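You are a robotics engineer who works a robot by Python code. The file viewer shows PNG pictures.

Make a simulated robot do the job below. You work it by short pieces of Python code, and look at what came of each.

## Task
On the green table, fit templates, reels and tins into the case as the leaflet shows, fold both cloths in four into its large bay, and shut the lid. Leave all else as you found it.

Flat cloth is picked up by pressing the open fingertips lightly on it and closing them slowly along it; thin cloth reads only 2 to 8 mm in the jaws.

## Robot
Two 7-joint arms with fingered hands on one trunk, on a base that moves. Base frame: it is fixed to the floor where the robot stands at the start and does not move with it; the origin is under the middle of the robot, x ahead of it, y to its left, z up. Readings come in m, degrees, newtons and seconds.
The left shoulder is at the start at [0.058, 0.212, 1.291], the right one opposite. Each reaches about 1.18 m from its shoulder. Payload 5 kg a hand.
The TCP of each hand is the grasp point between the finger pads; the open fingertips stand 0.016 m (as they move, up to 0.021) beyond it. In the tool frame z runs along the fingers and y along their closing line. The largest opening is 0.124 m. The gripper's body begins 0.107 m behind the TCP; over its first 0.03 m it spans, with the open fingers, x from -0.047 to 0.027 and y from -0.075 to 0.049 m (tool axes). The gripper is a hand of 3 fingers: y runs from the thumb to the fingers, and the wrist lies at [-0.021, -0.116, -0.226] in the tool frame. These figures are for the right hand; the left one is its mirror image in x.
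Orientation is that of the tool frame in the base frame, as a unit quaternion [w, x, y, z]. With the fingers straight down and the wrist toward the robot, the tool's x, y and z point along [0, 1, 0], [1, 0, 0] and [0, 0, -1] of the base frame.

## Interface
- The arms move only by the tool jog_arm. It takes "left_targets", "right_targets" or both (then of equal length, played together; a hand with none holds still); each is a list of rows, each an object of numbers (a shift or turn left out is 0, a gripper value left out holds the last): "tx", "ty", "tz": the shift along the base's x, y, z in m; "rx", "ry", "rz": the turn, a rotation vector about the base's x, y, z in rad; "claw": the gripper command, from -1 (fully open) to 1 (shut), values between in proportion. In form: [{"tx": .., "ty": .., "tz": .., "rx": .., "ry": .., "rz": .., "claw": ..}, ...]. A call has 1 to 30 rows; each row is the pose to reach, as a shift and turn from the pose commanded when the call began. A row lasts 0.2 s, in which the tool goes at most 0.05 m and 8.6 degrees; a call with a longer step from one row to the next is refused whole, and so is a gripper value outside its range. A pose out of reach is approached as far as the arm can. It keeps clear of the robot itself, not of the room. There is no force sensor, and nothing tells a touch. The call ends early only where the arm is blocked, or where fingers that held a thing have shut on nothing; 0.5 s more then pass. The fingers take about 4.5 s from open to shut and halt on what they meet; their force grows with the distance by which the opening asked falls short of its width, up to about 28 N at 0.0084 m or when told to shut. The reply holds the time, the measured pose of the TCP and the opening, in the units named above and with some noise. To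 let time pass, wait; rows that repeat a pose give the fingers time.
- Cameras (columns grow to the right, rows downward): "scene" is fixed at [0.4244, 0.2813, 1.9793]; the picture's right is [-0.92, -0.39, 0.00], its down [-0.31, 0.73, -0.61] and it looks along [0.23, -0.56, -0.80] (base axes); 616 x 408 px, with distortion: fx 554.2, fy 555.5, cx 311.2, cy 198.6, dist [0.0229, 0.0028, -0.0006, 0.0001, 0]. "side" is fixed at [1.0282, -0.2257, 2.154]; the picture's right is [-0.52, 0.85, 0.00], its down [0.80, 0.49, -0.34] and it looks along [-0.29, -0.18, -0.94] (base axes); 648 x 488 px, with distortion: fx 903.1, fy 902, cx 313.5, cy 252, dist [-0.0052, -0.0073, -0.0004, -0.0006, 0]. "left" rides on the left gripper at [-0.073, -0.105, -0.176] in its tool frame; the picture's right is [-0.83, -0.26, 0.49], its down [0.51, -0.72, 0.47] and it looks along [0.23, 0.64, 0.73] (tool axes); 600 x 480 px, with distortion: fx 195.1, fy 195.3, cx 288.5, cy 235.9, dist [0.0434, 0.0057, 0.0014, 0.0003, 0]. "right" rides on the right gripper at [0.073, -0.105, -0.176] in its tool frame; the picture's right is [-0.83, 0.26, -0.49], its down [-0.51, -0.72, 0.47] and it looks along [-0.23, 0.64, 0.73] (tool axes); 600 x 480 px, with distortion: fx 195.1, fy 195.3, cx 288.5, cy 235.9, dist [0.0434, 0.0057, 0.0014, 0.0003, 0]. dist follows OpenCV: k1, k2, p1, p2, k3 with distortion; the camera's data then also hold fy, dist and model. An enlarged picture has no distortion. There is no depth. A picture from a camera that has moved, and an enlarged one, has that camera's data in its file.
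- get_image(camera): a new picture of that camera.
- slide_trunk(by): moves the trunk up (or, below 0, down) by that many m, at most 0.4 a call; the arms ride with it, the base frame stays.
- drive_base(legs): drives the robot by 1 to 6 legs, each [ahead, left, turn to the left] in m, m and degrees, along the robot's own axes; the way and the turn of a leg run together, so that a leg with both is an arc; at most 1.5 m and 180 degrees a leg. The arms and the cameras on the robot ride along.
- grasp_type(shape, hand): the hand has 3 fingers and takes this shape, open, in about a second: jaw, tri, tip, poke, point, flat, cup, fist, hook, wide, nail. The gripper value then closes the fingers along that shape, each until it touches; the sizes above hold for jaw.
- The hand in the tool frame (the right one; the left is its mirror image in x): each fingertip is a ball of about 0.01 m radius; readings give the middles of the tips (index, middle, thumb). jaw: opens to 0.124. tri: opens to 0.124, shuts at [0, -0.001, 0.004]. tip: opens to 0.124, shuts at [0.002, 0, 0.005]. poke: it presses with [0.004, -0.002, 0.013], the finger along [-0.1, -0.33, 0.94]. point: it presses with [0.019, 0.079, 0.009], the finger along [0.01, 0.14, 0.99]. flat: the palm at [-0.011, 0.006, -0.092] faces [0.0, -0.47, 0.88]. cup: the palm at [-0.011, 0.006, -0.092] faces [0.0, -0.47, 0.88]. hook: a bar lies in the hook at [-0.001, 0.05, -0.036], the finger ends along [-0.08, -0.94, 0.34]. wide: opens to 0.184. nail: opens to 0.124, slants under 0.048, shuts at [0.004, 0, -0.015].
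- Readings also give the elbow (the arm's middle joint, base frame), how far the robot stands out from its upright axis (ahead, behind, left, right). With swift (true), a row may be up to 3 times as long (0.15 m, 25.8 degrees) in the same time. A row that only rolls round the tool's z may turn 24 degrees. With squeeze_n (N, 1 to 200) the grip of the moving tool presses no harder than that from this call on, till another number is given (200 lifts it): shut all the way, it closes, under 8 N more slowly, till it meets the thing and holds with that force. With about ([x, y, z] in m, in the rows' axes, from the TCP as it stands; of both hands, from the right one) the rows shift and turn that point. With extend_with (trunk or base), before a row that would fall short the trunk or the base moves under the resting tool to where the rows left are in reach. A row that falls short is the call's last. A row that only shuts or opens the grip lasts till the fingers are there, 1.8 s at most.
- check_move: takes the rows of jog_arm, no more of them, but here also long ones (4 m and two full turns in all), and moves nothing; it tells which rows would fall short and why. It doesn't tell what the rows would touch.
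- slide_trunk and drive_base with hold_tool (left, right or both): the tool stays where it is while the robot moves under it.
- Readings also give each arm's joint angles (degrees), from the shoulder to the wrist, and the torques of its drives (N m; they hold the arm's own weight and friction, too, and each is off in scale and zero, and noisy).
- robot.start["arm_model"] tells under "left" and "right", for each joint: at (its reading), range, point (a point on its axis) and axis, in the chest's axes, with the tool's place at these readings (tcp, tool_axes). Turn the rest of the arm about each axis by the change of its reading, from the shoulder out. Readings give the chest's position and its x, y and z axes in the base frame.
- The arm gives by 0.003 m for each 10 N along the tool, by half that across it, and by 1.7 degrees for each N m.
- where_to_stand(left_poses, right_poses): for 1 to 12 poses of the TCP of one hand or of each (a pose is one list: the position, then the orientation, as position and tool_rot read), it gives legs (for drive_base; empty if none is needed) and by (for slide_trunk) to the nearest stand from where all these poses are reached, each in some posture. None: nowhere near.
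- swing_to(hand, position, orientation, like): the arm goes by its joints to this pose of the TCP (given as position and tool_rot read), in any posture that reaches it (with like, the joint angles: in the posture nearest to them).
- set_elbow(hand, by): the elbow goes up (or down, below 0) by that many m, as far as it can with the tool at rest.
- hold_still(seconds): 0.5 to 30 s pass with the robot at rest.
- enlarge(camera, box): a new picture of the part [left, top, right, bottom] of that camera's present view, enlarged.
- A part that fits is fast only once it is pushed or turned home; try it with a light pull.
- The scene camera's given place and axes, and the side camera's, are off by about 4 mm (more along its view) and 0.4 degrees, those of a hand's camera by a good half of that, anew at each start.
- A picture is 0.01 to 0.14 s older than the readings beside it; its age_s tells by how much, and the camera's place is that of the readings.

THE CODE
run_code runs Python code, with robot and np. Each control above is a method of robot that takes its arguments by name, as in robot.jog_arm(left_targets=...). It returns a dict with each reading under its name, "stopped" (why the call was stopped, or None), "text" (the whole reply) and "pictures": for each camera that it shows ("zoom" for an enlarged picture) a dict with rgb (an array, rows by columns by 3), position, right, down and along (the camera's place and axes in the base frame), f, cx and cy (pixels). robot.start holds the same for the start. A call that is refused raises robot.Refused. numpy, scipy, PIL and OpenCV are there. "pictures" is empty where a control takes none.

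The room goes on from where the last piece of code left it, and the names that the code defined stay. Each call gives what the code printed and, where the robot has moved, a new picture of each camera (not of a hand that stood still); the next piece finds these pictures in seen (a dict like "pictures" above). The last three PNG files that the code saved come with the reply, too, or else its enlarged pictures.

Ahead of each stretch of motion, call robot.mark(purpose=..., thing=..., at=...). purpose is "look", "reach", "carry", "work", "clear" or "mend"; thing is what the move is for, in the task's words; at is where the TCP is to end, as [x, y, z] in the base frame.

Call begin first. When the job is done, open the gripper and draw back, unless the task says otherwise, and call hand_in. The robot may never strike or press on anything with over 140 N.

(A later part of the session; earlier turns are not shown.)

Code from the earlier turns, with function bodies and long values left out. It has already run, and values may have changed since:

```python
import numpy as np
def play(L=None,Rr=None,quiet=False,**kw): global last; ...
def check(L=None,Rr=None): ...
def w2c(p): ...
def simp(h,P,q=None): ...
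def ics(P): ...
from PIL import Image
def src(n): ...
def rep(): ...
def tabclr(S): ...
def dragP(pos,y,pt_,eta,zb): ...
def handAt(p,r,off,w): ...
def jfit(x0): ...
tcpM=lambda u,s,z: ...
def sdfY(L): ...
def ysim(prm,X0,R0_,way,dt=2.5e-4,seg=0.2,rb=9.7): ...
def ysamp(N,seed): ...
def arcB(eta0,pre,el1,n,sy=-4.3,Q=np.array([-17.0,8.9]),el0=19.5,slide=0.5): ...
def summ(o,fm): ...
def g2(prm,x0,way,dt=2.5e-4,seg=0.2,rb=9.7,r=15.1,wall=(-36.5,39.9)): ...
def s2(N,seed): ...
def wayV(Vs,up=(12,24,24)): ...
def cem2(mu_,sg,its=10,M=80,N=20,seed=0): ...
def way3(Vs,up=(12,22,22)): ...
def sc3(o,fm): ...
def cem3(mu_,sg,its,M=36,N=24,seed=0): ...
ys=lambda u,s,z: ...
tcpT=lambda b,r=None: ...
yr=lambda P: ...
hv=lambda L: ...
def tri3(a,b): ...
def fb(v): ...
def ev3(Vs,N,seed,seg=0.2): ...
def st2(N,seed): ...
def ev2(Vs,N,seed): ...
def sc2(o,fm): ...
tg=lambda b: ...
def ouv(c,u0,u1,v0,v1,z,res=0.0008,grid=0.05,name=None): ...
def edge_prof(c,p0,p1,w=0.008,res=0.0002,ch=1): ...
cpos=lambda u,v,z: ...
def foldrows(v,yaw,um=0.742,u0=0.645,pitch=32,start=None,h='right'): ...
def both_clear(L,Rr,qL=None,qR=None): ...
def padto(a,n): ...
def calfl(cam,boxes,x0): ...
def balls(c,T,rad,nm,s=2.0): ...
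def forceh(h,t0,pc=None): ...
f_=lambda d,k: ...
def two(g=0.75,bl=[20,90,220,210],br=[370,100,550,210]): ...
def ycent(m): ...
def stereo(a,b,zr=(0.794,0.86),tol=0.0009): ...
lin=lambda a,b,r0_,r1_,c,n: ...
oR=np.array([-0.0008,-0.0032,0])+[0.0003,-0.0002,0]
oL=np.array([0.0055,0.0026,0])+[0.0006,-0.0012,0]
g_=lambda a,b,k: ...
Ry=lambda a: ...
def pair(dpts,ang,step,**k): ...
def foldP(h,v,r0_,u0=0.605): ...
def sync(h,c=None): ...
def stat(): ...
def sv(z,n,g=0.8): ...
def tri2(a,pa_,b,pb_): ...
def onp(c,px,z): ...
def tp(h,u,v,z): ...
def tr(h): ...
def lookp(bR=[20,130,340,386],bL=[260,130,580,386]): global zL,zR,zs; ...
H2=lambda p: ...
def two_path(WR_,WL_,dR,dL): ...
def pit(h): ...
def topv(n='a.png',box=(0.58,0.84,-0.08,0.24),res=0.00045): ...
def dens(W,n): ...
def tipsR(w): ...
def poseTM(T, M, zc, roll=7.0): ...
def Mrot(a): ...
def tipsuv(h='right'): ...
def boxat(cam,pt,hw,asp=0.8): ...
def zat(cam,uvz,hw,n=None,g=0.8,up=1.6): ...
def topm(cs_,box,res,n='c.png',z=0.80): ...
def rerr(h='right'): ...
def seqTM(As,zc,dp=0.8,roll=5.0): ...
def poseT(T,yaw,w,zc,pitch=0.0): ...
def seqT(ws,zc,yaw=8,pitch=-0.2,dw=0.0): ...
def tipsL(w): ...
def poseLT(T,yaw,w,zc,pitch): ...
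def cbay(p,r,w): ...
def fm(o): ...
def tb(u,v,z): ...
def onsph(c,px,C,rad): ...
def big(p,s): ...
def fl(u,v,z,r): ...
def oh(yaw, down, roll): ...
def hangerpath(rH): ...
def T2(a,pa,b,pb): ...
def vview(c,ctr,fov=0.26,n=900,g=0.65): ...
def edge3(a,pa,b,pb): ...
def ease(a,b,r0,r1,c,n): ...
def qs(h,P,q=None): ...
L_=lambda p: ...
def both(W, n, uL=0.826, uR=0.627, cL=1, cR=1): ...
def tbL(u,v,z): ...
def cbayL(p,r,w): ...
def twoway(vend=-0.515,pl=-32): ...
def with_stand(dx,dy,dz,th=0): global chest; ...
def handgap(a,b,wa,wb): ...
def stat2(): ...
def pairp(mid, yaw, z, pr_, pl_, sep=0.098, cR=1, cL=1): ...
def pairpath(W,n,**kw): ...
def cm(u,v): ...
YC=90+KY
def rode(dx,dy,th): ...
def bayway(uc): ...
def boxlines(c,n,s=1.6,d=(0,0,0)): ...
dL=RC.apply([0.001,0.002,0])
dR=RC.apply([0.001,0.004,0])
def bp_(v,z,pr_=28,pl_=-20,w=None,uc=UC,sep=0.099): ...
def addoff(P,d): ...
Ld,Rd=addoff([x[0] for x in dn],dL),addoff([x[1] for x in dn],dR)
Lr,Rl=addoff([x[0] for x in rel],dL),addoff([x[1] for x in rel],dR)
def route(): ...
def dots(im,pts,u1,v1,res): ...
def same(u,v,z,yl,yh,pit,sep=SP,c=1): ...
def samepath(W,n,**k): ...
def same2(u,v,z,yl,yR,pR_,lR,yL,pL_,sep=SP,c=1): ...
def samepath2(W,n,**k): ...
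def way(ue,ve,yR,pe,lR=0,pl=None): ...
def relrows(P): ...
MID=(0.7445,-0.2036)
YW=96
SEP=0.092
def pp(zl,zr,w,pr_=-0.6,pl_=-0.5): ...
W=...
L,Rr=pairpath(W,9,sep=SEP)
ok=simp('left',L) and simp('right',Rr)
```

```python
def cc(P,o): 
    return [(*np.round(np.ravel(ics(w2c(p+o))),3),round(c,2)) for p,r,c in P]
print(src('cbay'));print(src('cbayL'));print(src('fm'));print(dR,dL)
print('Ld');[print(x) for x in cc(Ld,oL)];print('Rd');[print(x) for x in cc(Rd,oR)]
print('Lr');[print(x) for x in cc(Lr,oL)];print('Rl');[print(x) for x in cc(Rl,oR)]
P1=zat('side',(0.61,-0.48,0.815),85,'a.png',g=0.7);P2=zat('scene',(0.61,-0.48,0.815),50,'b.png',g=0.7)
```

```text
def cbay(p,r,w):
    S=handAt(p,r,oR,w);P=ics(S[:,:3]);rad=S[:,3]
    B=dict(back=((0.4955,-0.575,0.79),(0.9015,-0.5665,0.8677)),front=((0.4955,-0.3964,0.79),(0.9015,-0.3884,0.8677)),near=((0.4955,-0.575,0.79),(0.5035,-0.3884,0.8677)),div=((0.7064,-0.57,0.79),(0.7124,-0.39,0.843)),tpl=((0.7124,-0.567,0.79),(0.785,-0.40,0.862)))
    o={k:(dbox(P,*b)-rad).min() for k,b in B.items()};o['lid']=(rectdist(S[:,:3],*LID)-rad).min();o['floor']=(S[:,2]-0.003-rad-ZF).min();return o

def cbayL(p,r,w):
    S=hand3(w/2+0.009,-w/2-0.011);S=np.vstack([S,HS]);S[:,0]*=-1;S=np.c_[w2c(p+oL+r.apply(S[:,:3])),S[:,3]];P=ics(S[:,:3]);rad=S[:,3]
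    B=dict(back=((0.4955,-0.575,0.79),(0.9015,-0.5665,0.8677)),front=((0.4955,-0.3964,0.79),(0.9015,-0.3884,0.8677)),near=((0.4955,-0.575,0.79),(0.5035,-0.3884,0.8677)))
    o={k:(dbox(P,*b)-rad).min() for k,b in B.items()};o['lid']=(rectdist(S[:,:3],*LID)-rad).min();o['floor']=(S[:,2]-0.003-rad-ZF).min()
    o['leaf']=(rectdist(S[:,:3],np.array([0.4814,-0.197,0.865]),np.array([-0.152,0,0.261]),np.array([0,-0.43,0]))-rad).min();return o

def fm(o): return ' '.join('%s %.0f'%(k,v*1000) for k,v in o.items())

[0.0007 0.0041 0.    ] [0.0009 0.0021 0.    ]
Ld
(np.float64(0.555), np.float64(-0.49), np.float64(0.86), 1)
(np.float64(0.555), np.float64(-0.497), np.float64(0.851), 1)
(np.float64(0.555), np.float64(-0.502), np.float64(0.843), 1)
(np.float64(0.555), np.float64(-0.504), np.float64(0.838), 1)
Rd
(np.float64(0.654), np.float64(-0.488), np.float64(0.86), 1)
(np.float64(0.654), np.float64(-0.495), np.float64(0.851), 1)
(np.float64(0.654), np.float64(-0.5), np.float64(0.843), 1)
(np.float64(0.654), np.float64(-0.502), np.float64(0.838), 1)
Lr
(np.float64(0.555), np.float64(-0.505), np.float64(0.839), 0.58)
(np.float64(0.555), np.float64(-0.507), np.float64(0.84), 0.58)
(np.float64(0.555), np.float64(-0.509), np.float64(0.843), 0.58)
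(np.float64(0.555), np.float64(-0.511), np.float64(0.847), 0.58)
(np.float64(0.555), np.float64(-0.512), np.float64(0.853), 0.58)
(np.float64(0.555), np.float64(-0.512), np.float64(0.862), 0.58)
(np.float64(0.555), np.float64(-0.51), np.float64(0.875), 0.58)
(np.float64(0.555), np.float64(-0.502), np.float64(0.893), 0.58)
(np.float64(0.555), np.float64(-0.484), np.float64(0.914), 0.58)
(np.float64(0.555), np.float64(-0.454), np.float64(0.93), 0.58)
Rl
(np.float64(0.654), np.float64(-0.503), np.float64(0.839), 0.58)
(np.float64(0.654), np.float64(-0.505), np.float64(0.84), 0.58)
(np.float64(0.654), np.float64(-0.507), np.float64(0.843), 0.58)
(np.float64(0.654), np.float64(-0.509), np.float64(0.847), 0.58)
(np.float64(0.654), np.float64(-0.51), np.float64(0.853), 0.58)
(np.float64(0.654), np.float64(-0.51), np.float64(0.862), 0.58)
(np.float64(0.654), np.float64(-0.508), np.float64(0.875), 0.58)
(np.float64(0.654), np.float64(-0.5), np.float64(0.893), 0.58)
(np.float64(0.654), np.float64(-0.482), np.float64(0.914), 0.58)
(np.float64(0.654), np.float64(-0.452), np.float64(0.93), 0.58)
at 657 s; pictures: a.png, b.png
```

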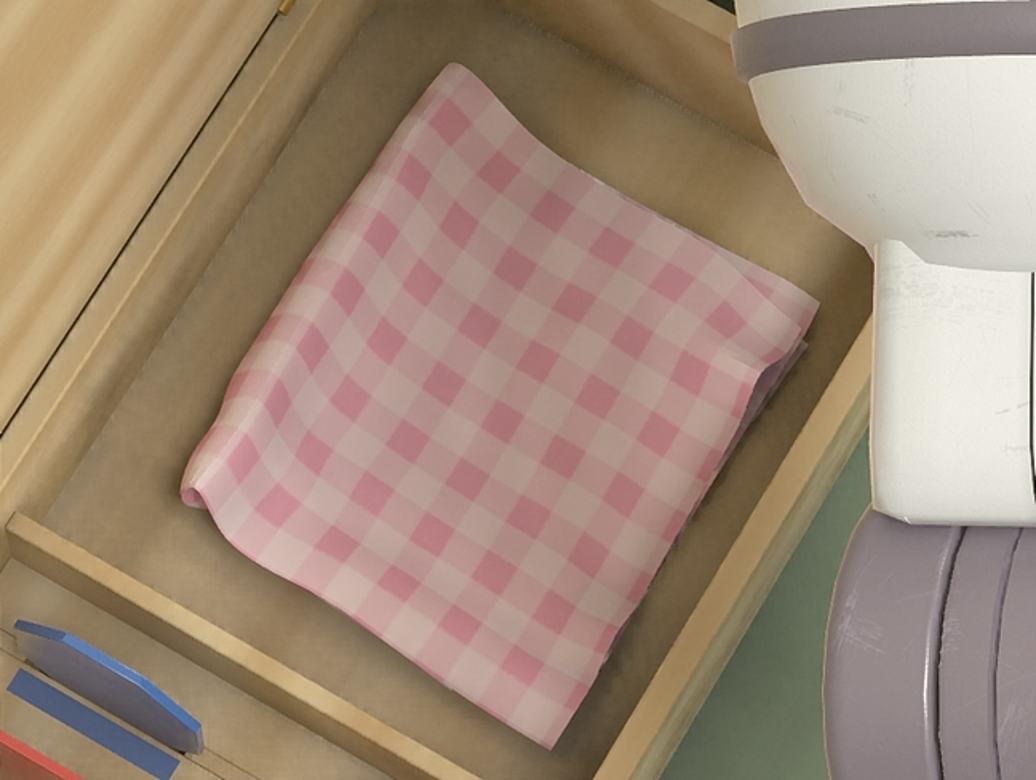

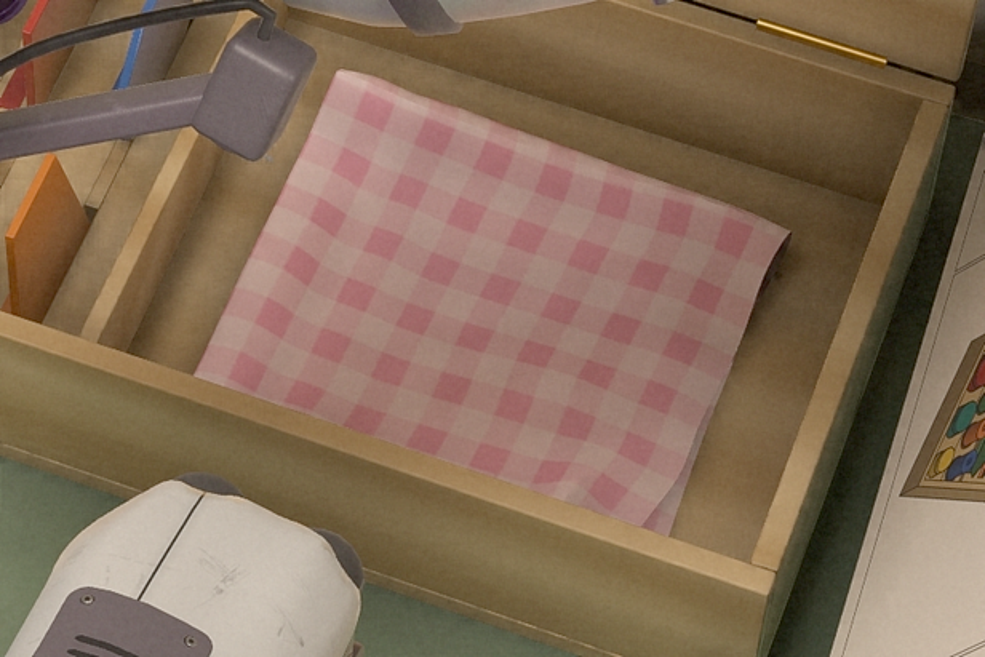

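```python
for nm,a_,b_ in(('crest far',(186,492),(338,71)),('crest near',(457,63),(790,231))):
    p,e=tri2(P1,np.array(a_)/1.6,P2,np.array(b_)/1.6);print(nm,np.round(ics(p),4),e)
for px in((552,748),(818,303)): print(np.round(ics(onp(P1,np.array(px)/1.6,0.812)),4))
uc=0.591
W=[(0.655,-0.235,89,0.955,12,-10),(*cm(uc+0.018,-0.285),88,0.948,18,-14),(*cm(uc,-0.34),YC,0.928,23,-17),(*cm(uc,-0.385),YC,0.915,27,-19),(*cm(uc,-0.425),YC,0.906,28,-20),(*cm(uc,-0.455),YC,0.896,28,-20)]
L,Rr=pairpath(W,18,sep=SEP)
k=np.linspace(0,1,len(L));L=[[p+dL*x,r,c] for (p,r,c),x in zip(L,k)];Rr=[[p+dR*x,r,c] for (p,r,c),x in zip(Rr,k)]
simp('left',L);qL1=simp.q.copy();simp('right',Rr);qR1=simp.q.copy();both_clear(L,Rr);print(min(handgap(a,b,0.005,0.005) for a,b in zip(L,Rr)))
for a,b in list(zip(L,Rr))[8::2]: print(fm(cbayL(a[0],a[1],0.005)),'|',fm(cbay(b[0],b[1],0.005)))
o=[bp_(v,z,uc=uc,sep=SEP) for v,z in((-0.472,0.887),(-0.486,0.876),(-0.497,0.866),(-0.505,0.857),(-0.509,0.852))]
Ld2,Rd2=addoff([x[0] for x in o],dL),addoff([x[1] for x in o],dR)
simp('left',Ld2,qL1);simp('right',Rd2,qR1);both_clear(Ld2,Rd2,qL1,qR1)
for a,b in zip(Ld2,Rd2): print(fm(cbayL(a[0],a[1],0.005)),'|',fm(cbay(b[0]-dR,b[1],0.005)))
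```

```text
crest far [[ 0.6772 -0.5323  0.8362]] 0.0012
crest near [[ 0.5304 -0.535   0.8248]] 0.0002
[[ 0.6828 -0.4153  0.812 ]]
[[ 0.5366 -0.4157  0.812 ]]
sim left clear [0.165 0.056 0.122 0.069] at [17 17 17  9] of 18 margin 18 j2 err 0.0001 q [ 55.  -5. -69.  75.  47. -40.  -8.]
sim right clear [0.057 0.082 0.128 0.25 ] at [16 17 17 17] of 18 margin 36 j3 err 0.0001 q [  96.   53. -111.   83.  100.  -64.  -81.]
arms apart 0.029 at row 0 spheres [18. 18.]
0.01592298655551067
back 181 front 44 near 56 lid 181 floor 93 leaf 76 | back 187 front 46 near 131 div 83 tpl 79 lid 194 floor 92
back 152 front 27 near 47 lid 152 floor 85 leaf 71 | back 157 front 26 near 123 div 69 tpl 62 lid 164 floor 84
back 126 front 21 near 43 lid 126 floor 79 leaf 67 | back 131 front 21 near 119 div 63 tpl 55 lid 138 floor 79
back 107 front 27 near 40 lid 107 floor 74 leaf 64 | back 112 front 19 near 118 div 58 tpl 50 lid 119 floor 73
back 94 front 33 near 38 lid 94 floor 69 leaf 61 | back 99 front 21 near 117 div 55 tpl 47 lid 106 floor 69
sim left clear [0.111 0.032 0.063 0.085] at [4 4 4 0] of 5 margin 10 j2 err 0.0000 q [ 56. -13. -70.  60.  52. -34. -16.]
sim right clear [0.058 0.056 0.061 0.208] at [0 4 4 4] of 5 margin 36 j3 err 0.0001 q [  92.   52. -111.   74.  103.  -62.  -90.]
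arms apart 0.031 at row 4 spheres [17. 18.]
back 70 front 41 near 33 lid 72 floor 58 leaf 56 | back 72 front 23 near 114 div 48 tpl 43 lid 80 floor 58
back 53 front 44 near 29 lid 56 floor 47 leaf 50 | back 56 front 26 near 112 div 41 tpl 41 lid 64 floor 47
back 39 front 44 near 26 lid 44 floor 37 leaf 45 | back 44 front 33 near 112 div 37 tpl 39 lid 53 floor 37
back 29 front 43 near 22 lid 35 floor 28 leaf 40 | back 36 front 39 near 111 div 35 tpl 37 lid 45 floor 28
back 24 front 41 near 21 lid 30 floor 23 leaf 37 | back 32 front 40 near 110 div 34 tpl 37 lid 41 floor 23
at 657 s; pictures: none, as the robot has not moved
```

```python
check(L,Rr)
robot.mark(purpose='carry',thing='purple cloth',at=[float(x) for x in Rd2[-1][0]])
play(L,Rr,squeeze_n=15)
zat('right',(0.61,-0.42,0.87),110,'a.png',g=0.6);zat('left',(0.61,-0.41,0.87),110,'b.png',g=0.6);zat('side',(0.61,-0.42,0.86),85,'c.png',g=0.6);
```

```text
every row is in reach
left fingertips at the last pose, as now bent (base frame): [[0.563, -0.433, 0.896], [0.587, -0.431, 0.897], [0.572, -0.417, 0.894]]
right fingertips at the last pose, as now bent (base frame): [[0.661, -0.407, 0.889], [0.685, -0.408, 0.891], [0.67, -0.42, 0.899]]
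left pos [ 0.5722 -0.4229  0.8964] err [0.0008 0.0008 0.0004] rot err [-0.  -0.3 -0. ] open 0.0042 elbow [0.554, 0.205, 1.0749] q [61.2, -3.3, -77.1, 75.1, 48.9, -35.3, -0.5]
right pos [ 0.6705 -0.4148  0.8967] err [0.0006 0.0007 0.0007] rot err [-0.   0.1  0. ] open 0.0046 elbow [0.2941, -0.4741, 1.3352] q [96.6, 53.2, -111.9, 83.1, 100.7, -63.6, -81.0]
t 661.1 stopped None
at 663 s; pictures: scene, right, left, side, a.png, b.png, c.png
```

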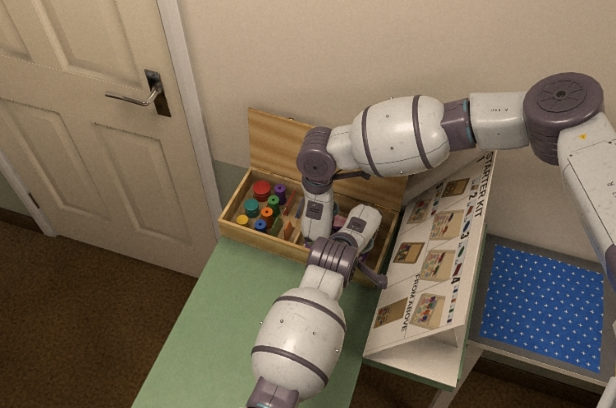

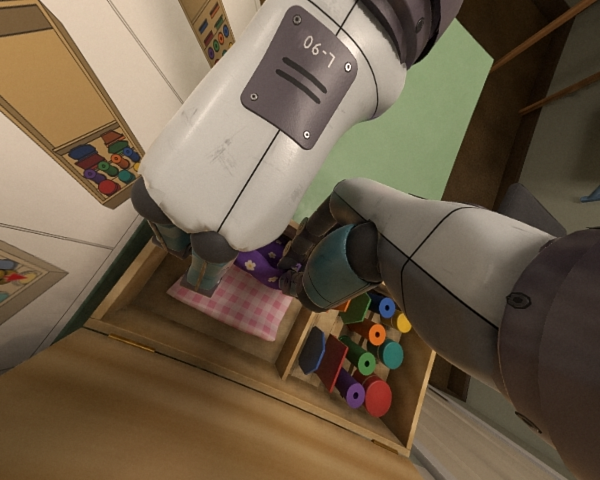

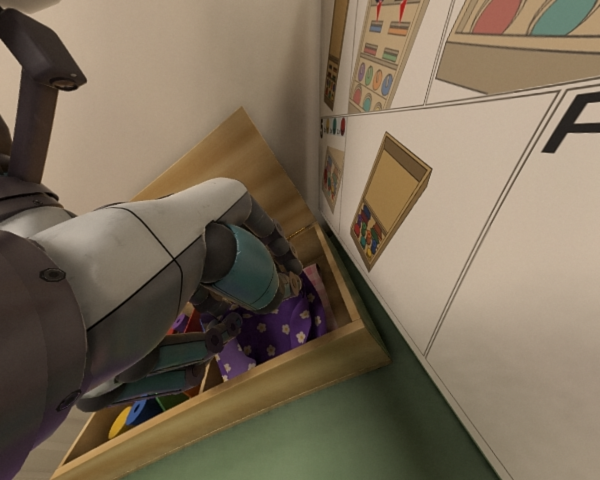

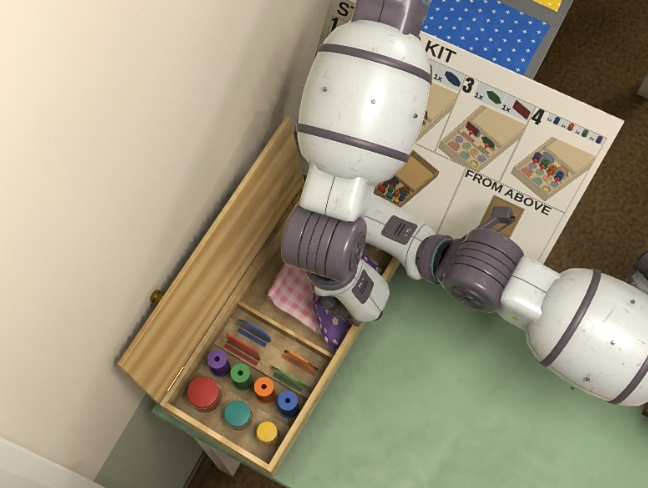

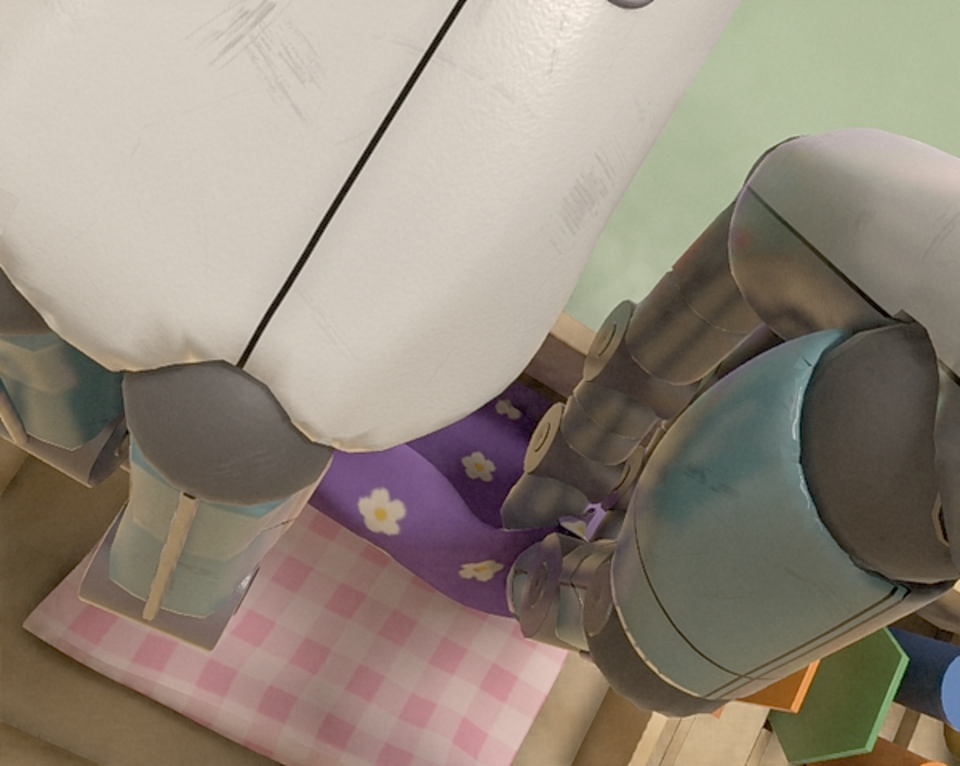

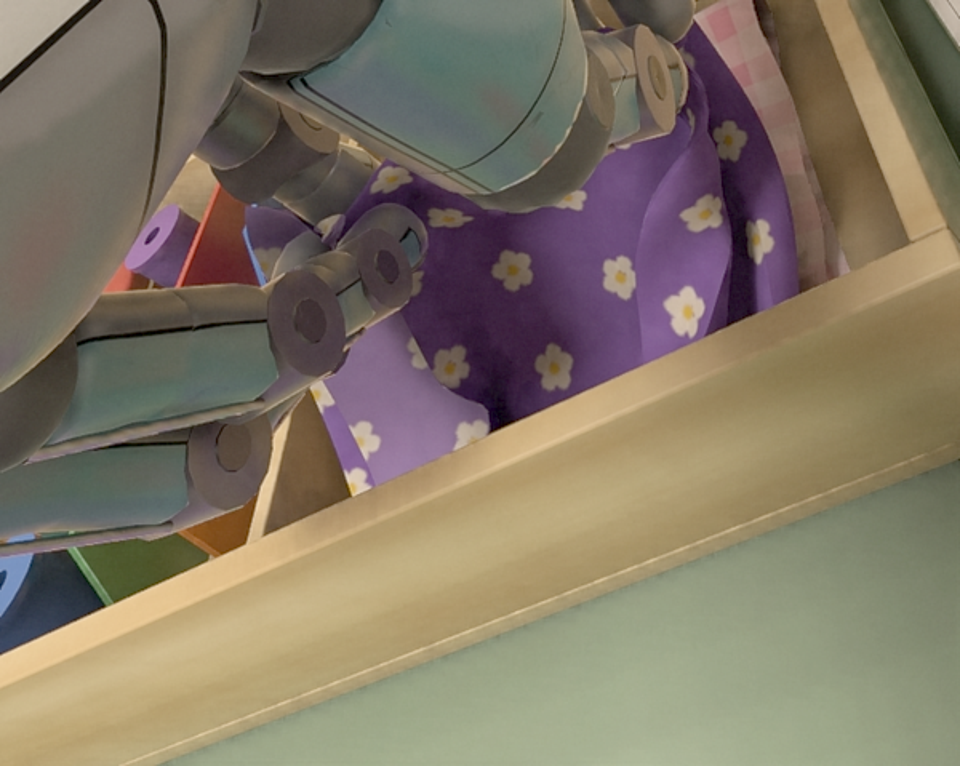

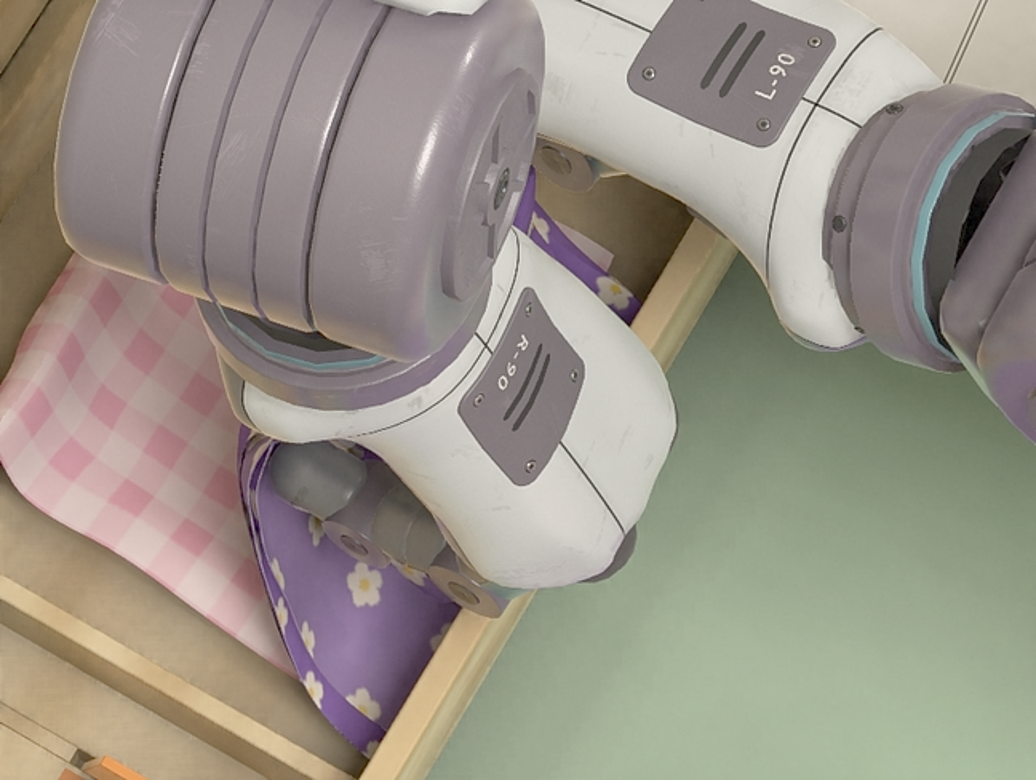

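```python
play(Ld2,Rd2,squeeze_n=15)
zat('right',(0.61,-0.47,0.84),110,'a.png',g=0.6);zat('left',(0.61,-0.46,0.84),100,'b.png',g=0.6);zat('side',(0.61,-0.46,0.83),85,'c.png',g=0.6);
```

```text
left pos [ 0.5725 -0.477   0.8524] err [0.0002 0.0007 0.0004] rot err [-0.  -0.3 -0. ] open 0.0042 elbow [0.545, 0.1421, 1.108] q [65.9, -10.9, -86.5, 59.7, 57.7, -24.8, -2.5]
right pos [ 0.6714 -0.4686  0.8532] err [0.0007 0.0009 0.0012] rot err [-0.   0.1  0. ] open 0.0046 elbow [0.2987, -0.47, 1.3091] q [92.0, 52.2, -110.9, 73.8, 103.0, -62.1, -89.7]
t 664.3 stopped None
at 665 s; pictures: scene, right, left, side, a.png, b.png, c.png
```

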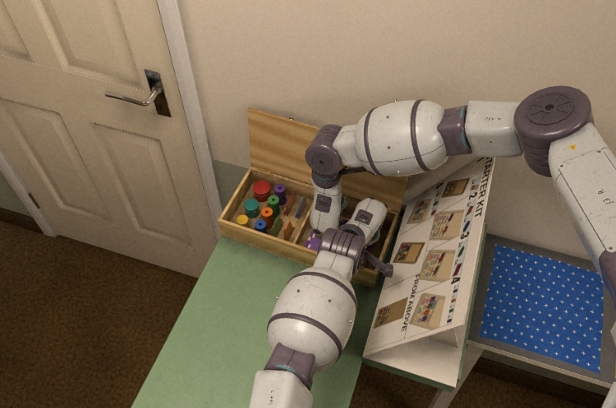

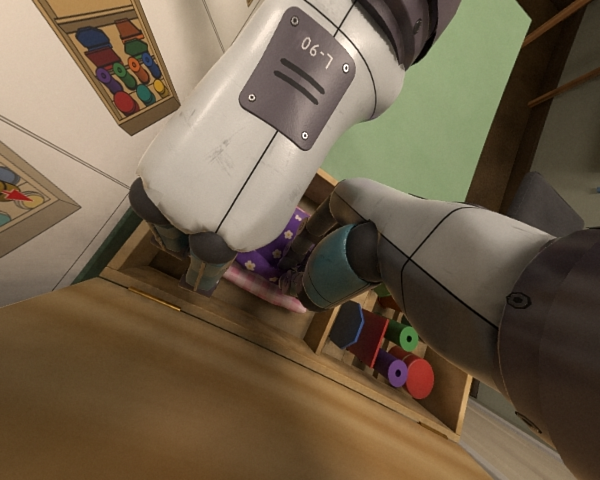

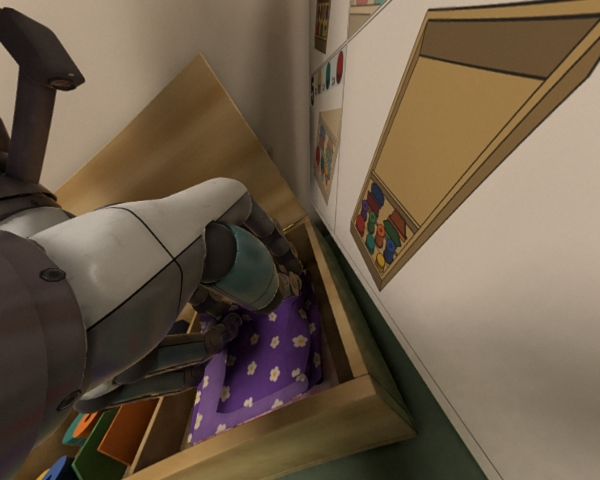

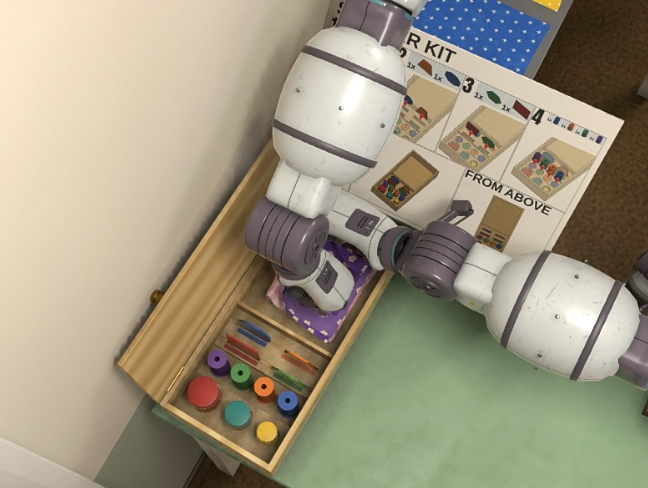

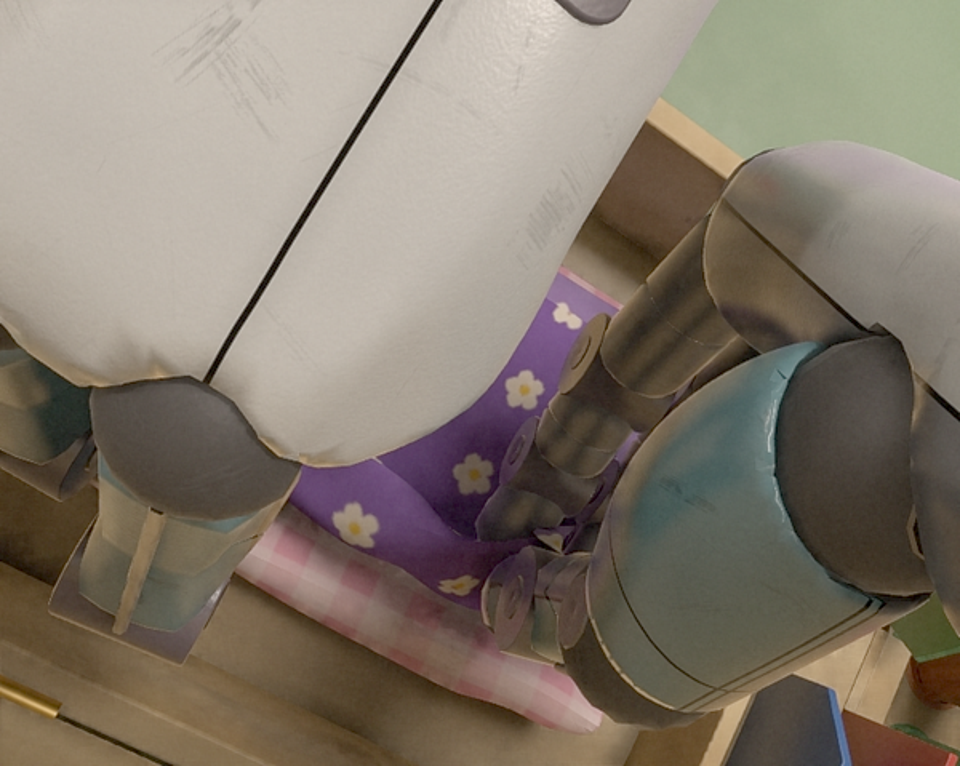

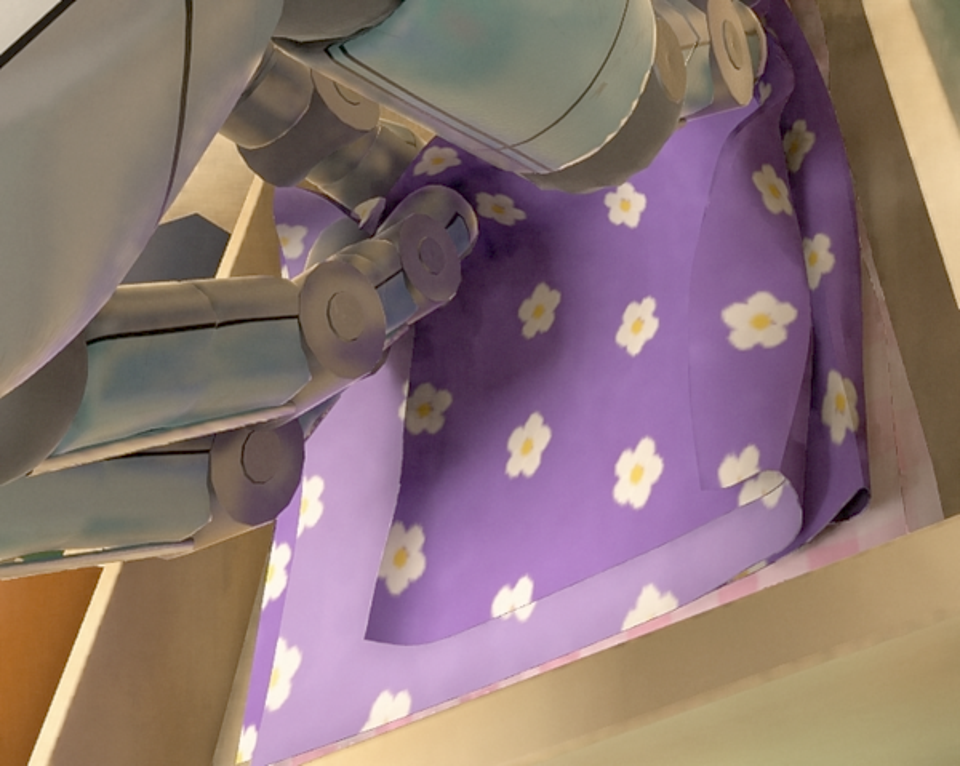

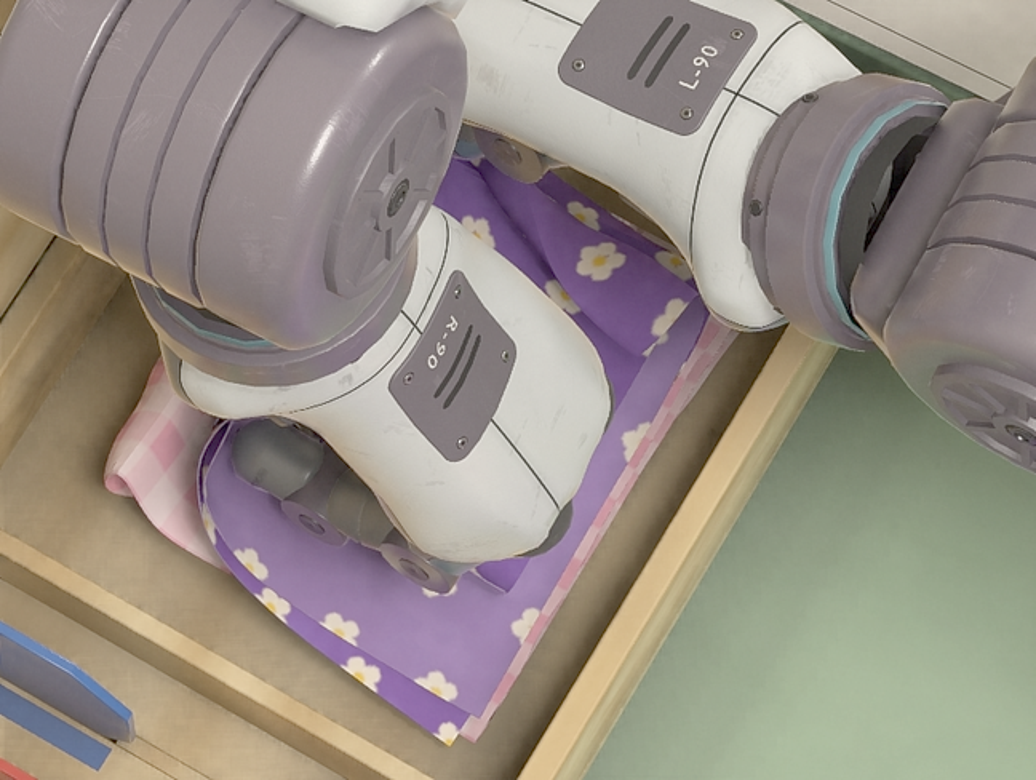

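```python
wr=0.03
o=[bp_(v,z,uc=uc,sep=SEP,w=wr) for v,z in((-0.509,0.853),(-0.510,0.854),(-0.511,0.857),(-0.512,0.861),(-0.513,0.867),(-0.513,0.876),(-0.511,0.888),(-0.504,0.903))]
Lr2,Rl2=addoff([x[0] for x in o],dL),addoff([x[1] for x in o],dR)
for a,b in zip(Lr2,Rl2): print(fm(cbayL(a[0],a[1],wr)),'|',fm(cbay(b[0]-dR,b[1],wr)),'%.3f'%handgap(a,b,wr,wr))
ok=simp('left',Lr2) and simp('right',Rl2)
if ok:
    robot.mark(purpose='clear',thing='purple cloth',at=[float(x) for x in Rl2[-1][0]])
    play(Lr2,Rl2)
    zat('right',(0.61,-0.49,0.83),100,'a.png',g=0.6);zat('left',(0.60,-0.47,0.83),90,'b.png',g=0.6);zat('side',(0.61,-0.47,0.83),85,'c.png',g=0.6);
```

```text
back 14 front 39 near 22 lid 19 floor 20 leaf 38 | back 21 front 33 near 110 div 33 tpl 37 lid 30 floor 18 0.016
back 13 front 41 near 22 lid 18 floor 21 leaf 38 | back 20 front 34 near 110 div 34 tpl 37 lid 29 floor 19 0.016
back 13 front 43 near 23 lid 18 floor 24 leaf 40 | back 19 front 35 near 110 div 34 tpl 37 lid 28 floor 22 0.016
back 15 front 47 near 25 lid 17 floor 28 leaf 41 | back 18 front 36 near 110 div 34 tpl 37 lid 27 floor 26 0.016
back 18 front 52 near 28 lid 17 floor 34 leaf 44 | back 18 front 37 near 111 div 36 tpl 38 lid 26 floor 32 0.016
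back 22 front 57 near 30 lid 18 floor 43 leaf 49 | back 22 front 39 near 112 div 39 tpl 40 lid 28 floor 41 0.016
back 30 front 63 near 34 lid 22 floor 55 leaf 55 | back 31 front 41 near 113 div 45 tpl 42 lid 31 floor 53 0.016
back 46 front 66 near 39 lid 31 floor 70 leaf 63 | back 46 front 44 near 116 div 55 tpl 48 lid 40 floor 68 0.016
sim left clear [0.107 0.032 0.061 0.111] at [5 0 4 0] of 8 margin 12 j2 err 0.0000 q [ 68.  -9. -85.  66.  55. -29.   2.]
sim right clear [0.055 0.057 0.061 0.209] at [7 0 1 0] of 8 margin 36 j3 err 0.0001 q [  96.   54. -111.   78.  103.  -65.  -87.]
left pos [ 0.5726 -0.4711  0.9038] err [0.0004 0.0016 0.0008] rot err [-0.  -0.3 -0. ] open 0.0304 elbow [0.5629, 0.1551, 1.1208] q [67.9, -8.7, -84.0, 66.5, 54.1, -29.8, 2.6]
right pos [ 0.671  -0.4626  0.9047] err [0.0004 0.0019 0.0017] rot err [-0.   0.1  0. ] open 0.0304 elbow [0.2871, -0.4779, 1.3353] q [96.6, 54.3, -111.1, 78.2, 102.8, -65.5, -87.2]
t 667.3 stopped None
at 667 s; pictures: scene, right, left, side, a.png, b.png, c.png
```

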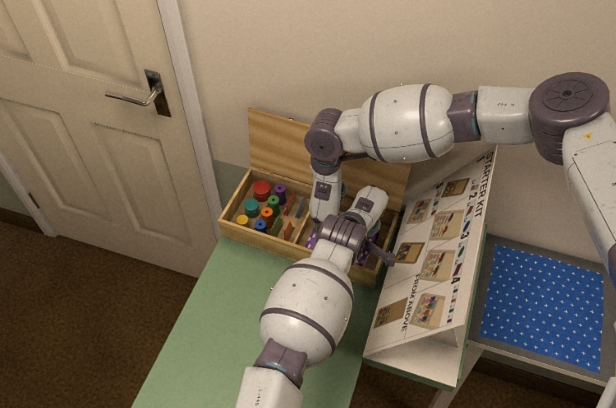

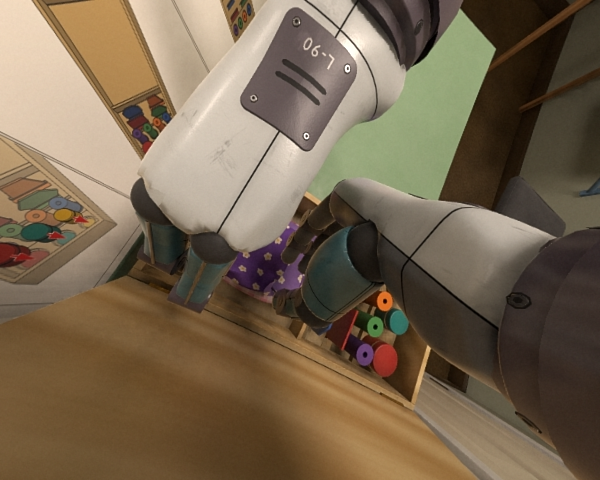

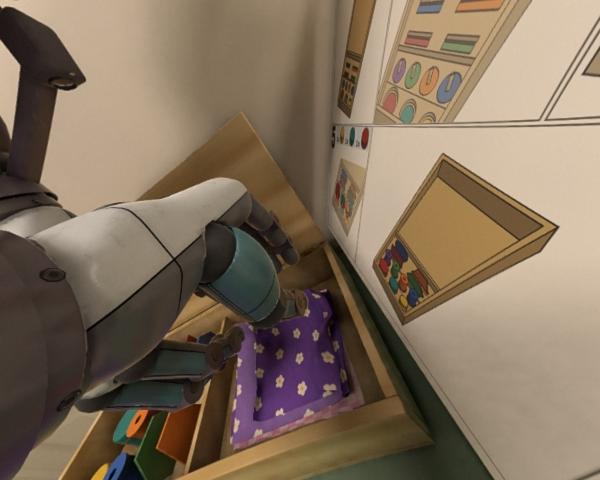

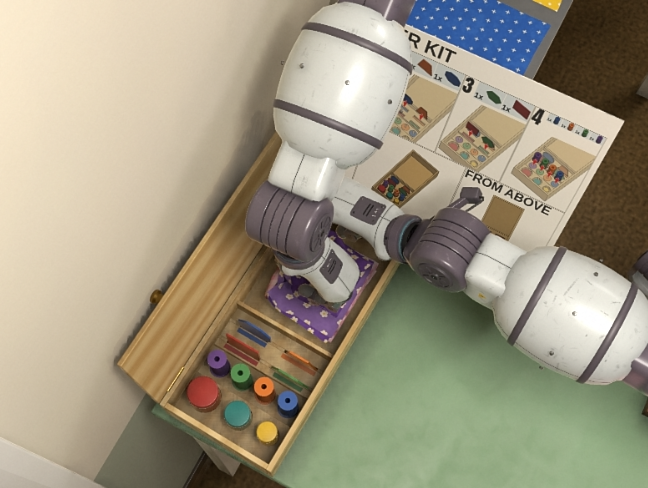

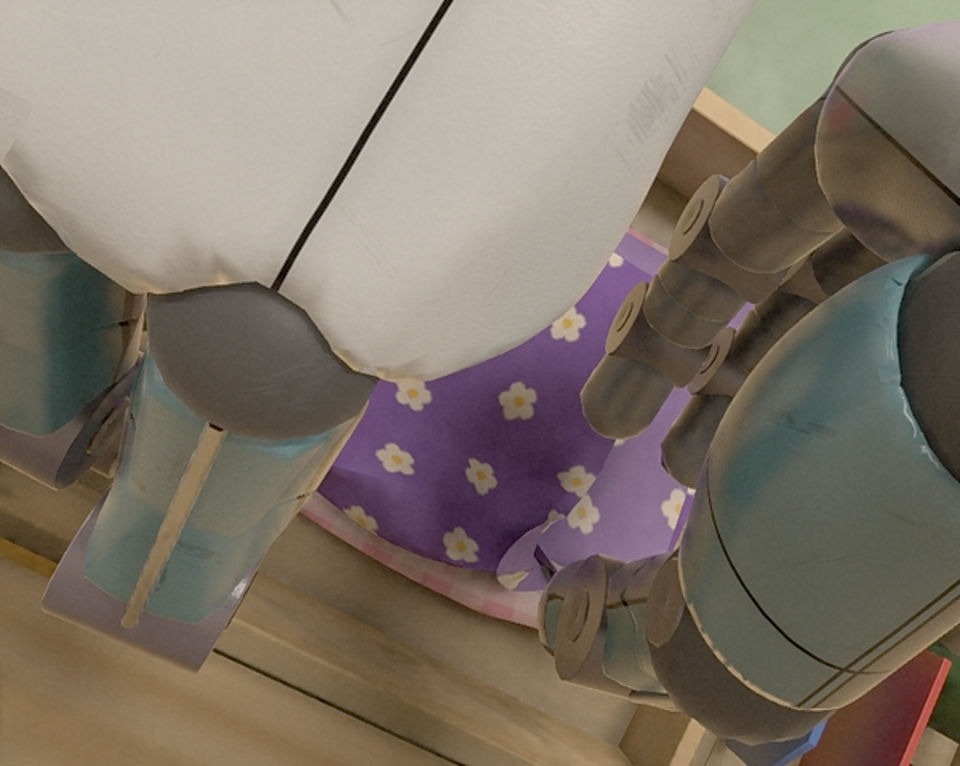

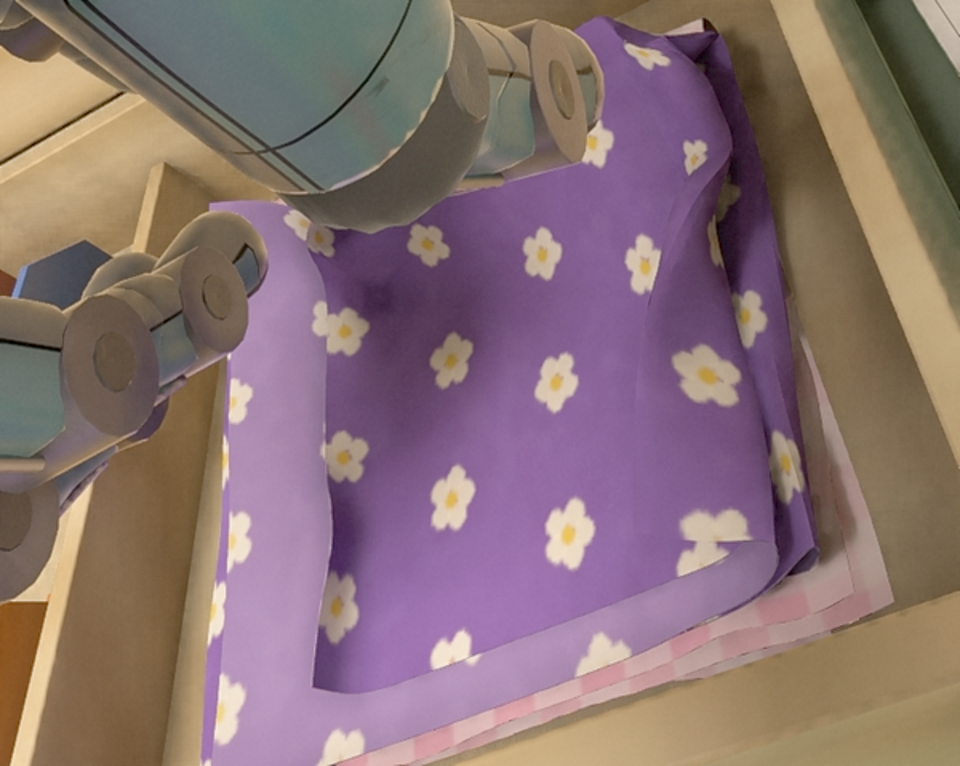

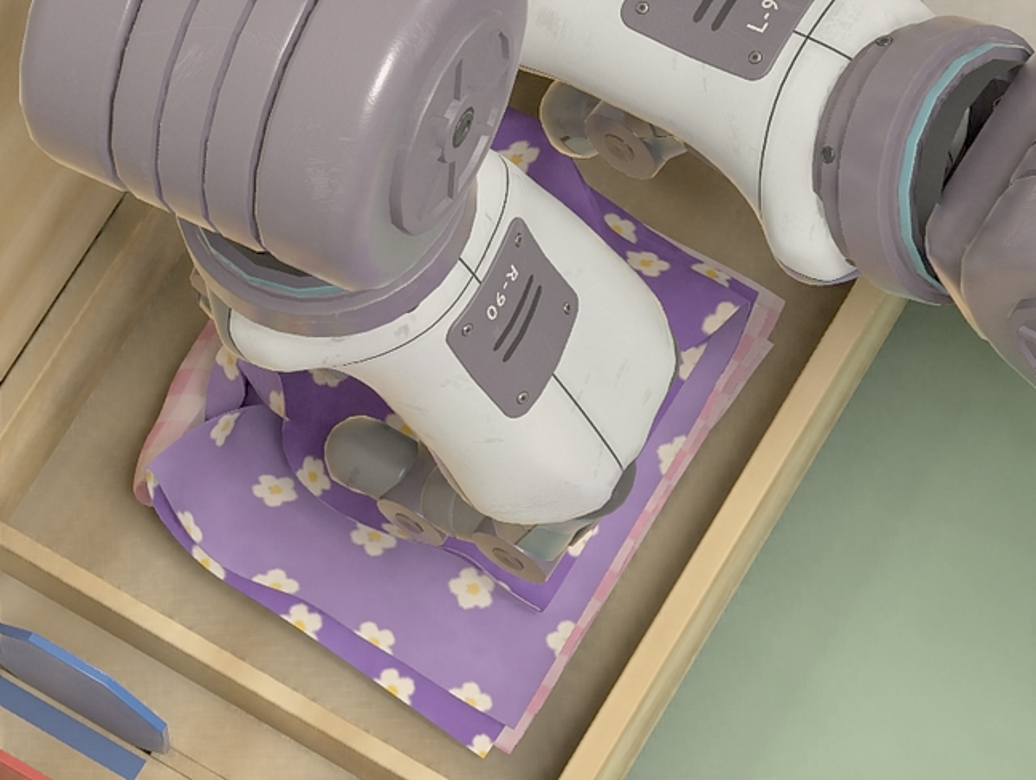

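```python
G1=zat('left',(0.60,-0.47,0.83),90);G2=zat('side',(0.61,-0.47,0.83),85);G3=zat('right',(0.61,-0.49,0.83),100)
def T2(a,pa,b,pb,nm):
    p,e=tri2(a,np.array(pa)/1.6,b,np.array(pb)/1.6);print(nm,np.round(ics(p),4)[0],e)
T2(G1,(313,687),G2,(541,610),'top corner')
T2(G1,(705,375),G2,(647,263),'rim flower')
T2(G1,(212,203),G2,(148,470),'crest far')
T2(G1,(645,55),G2,(518,155),'crest near flower')
T2(G1,(747,318),G2,(621,229),'lower flower')
T2(G1,(785,465),G2,(710,271),'lower flower 2')
T2(G1,(600,655),G2,(672,455),'inner flower')
T2(G1,(343,330),G2,(314,476),'hem flower')
for nm,px,z in(('upper inner',(515,727),0.816),('lower inner',(487,757),0.813),('pink',(508,752),0.811)): print(nm,np.round(ics(onp(G2,np.array(px)/1.6,z)),4))
Image.fromarray(vview(zat('left',(0.56,-0.45,0.83),50),(0.56,-0.455,0.83),0.11)['rgb']).save('a.png')
zat('scene',(0.61,-0.47,0.83),45,'b.png',g=0.6);
```

```text
top corner [ 0.6505 -0.4257  0.8239] 0.0039
rim flower [ 0.5518 -0.4501  0.8268] 0.0038
crest far [ 0.6769 -0.5321  0.8485] 0.0029
crest near flower [ 0.5438 -0.499   0.8499] 0.0141
lower flower [ 0.5435 -0.4627  0.8167] 0.0039
lower flower 2 [ 0.5429 -0.4344  0.82  ] 0.0052
inner flower [ 0.5912 -0.4189  0.8119] 0.0032
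hem flower [ 0.6491 -0.4978  0.8217] 0.0039
upper inner [[ 0.6793 -0.4184  0.816 ]]
lower inner [[ 0.6896 -0.421   0.813 ]]
pink [[ 0.6851 -0.4171  0.811 ]]
at 667 s; pictures: a.png, b.png
```

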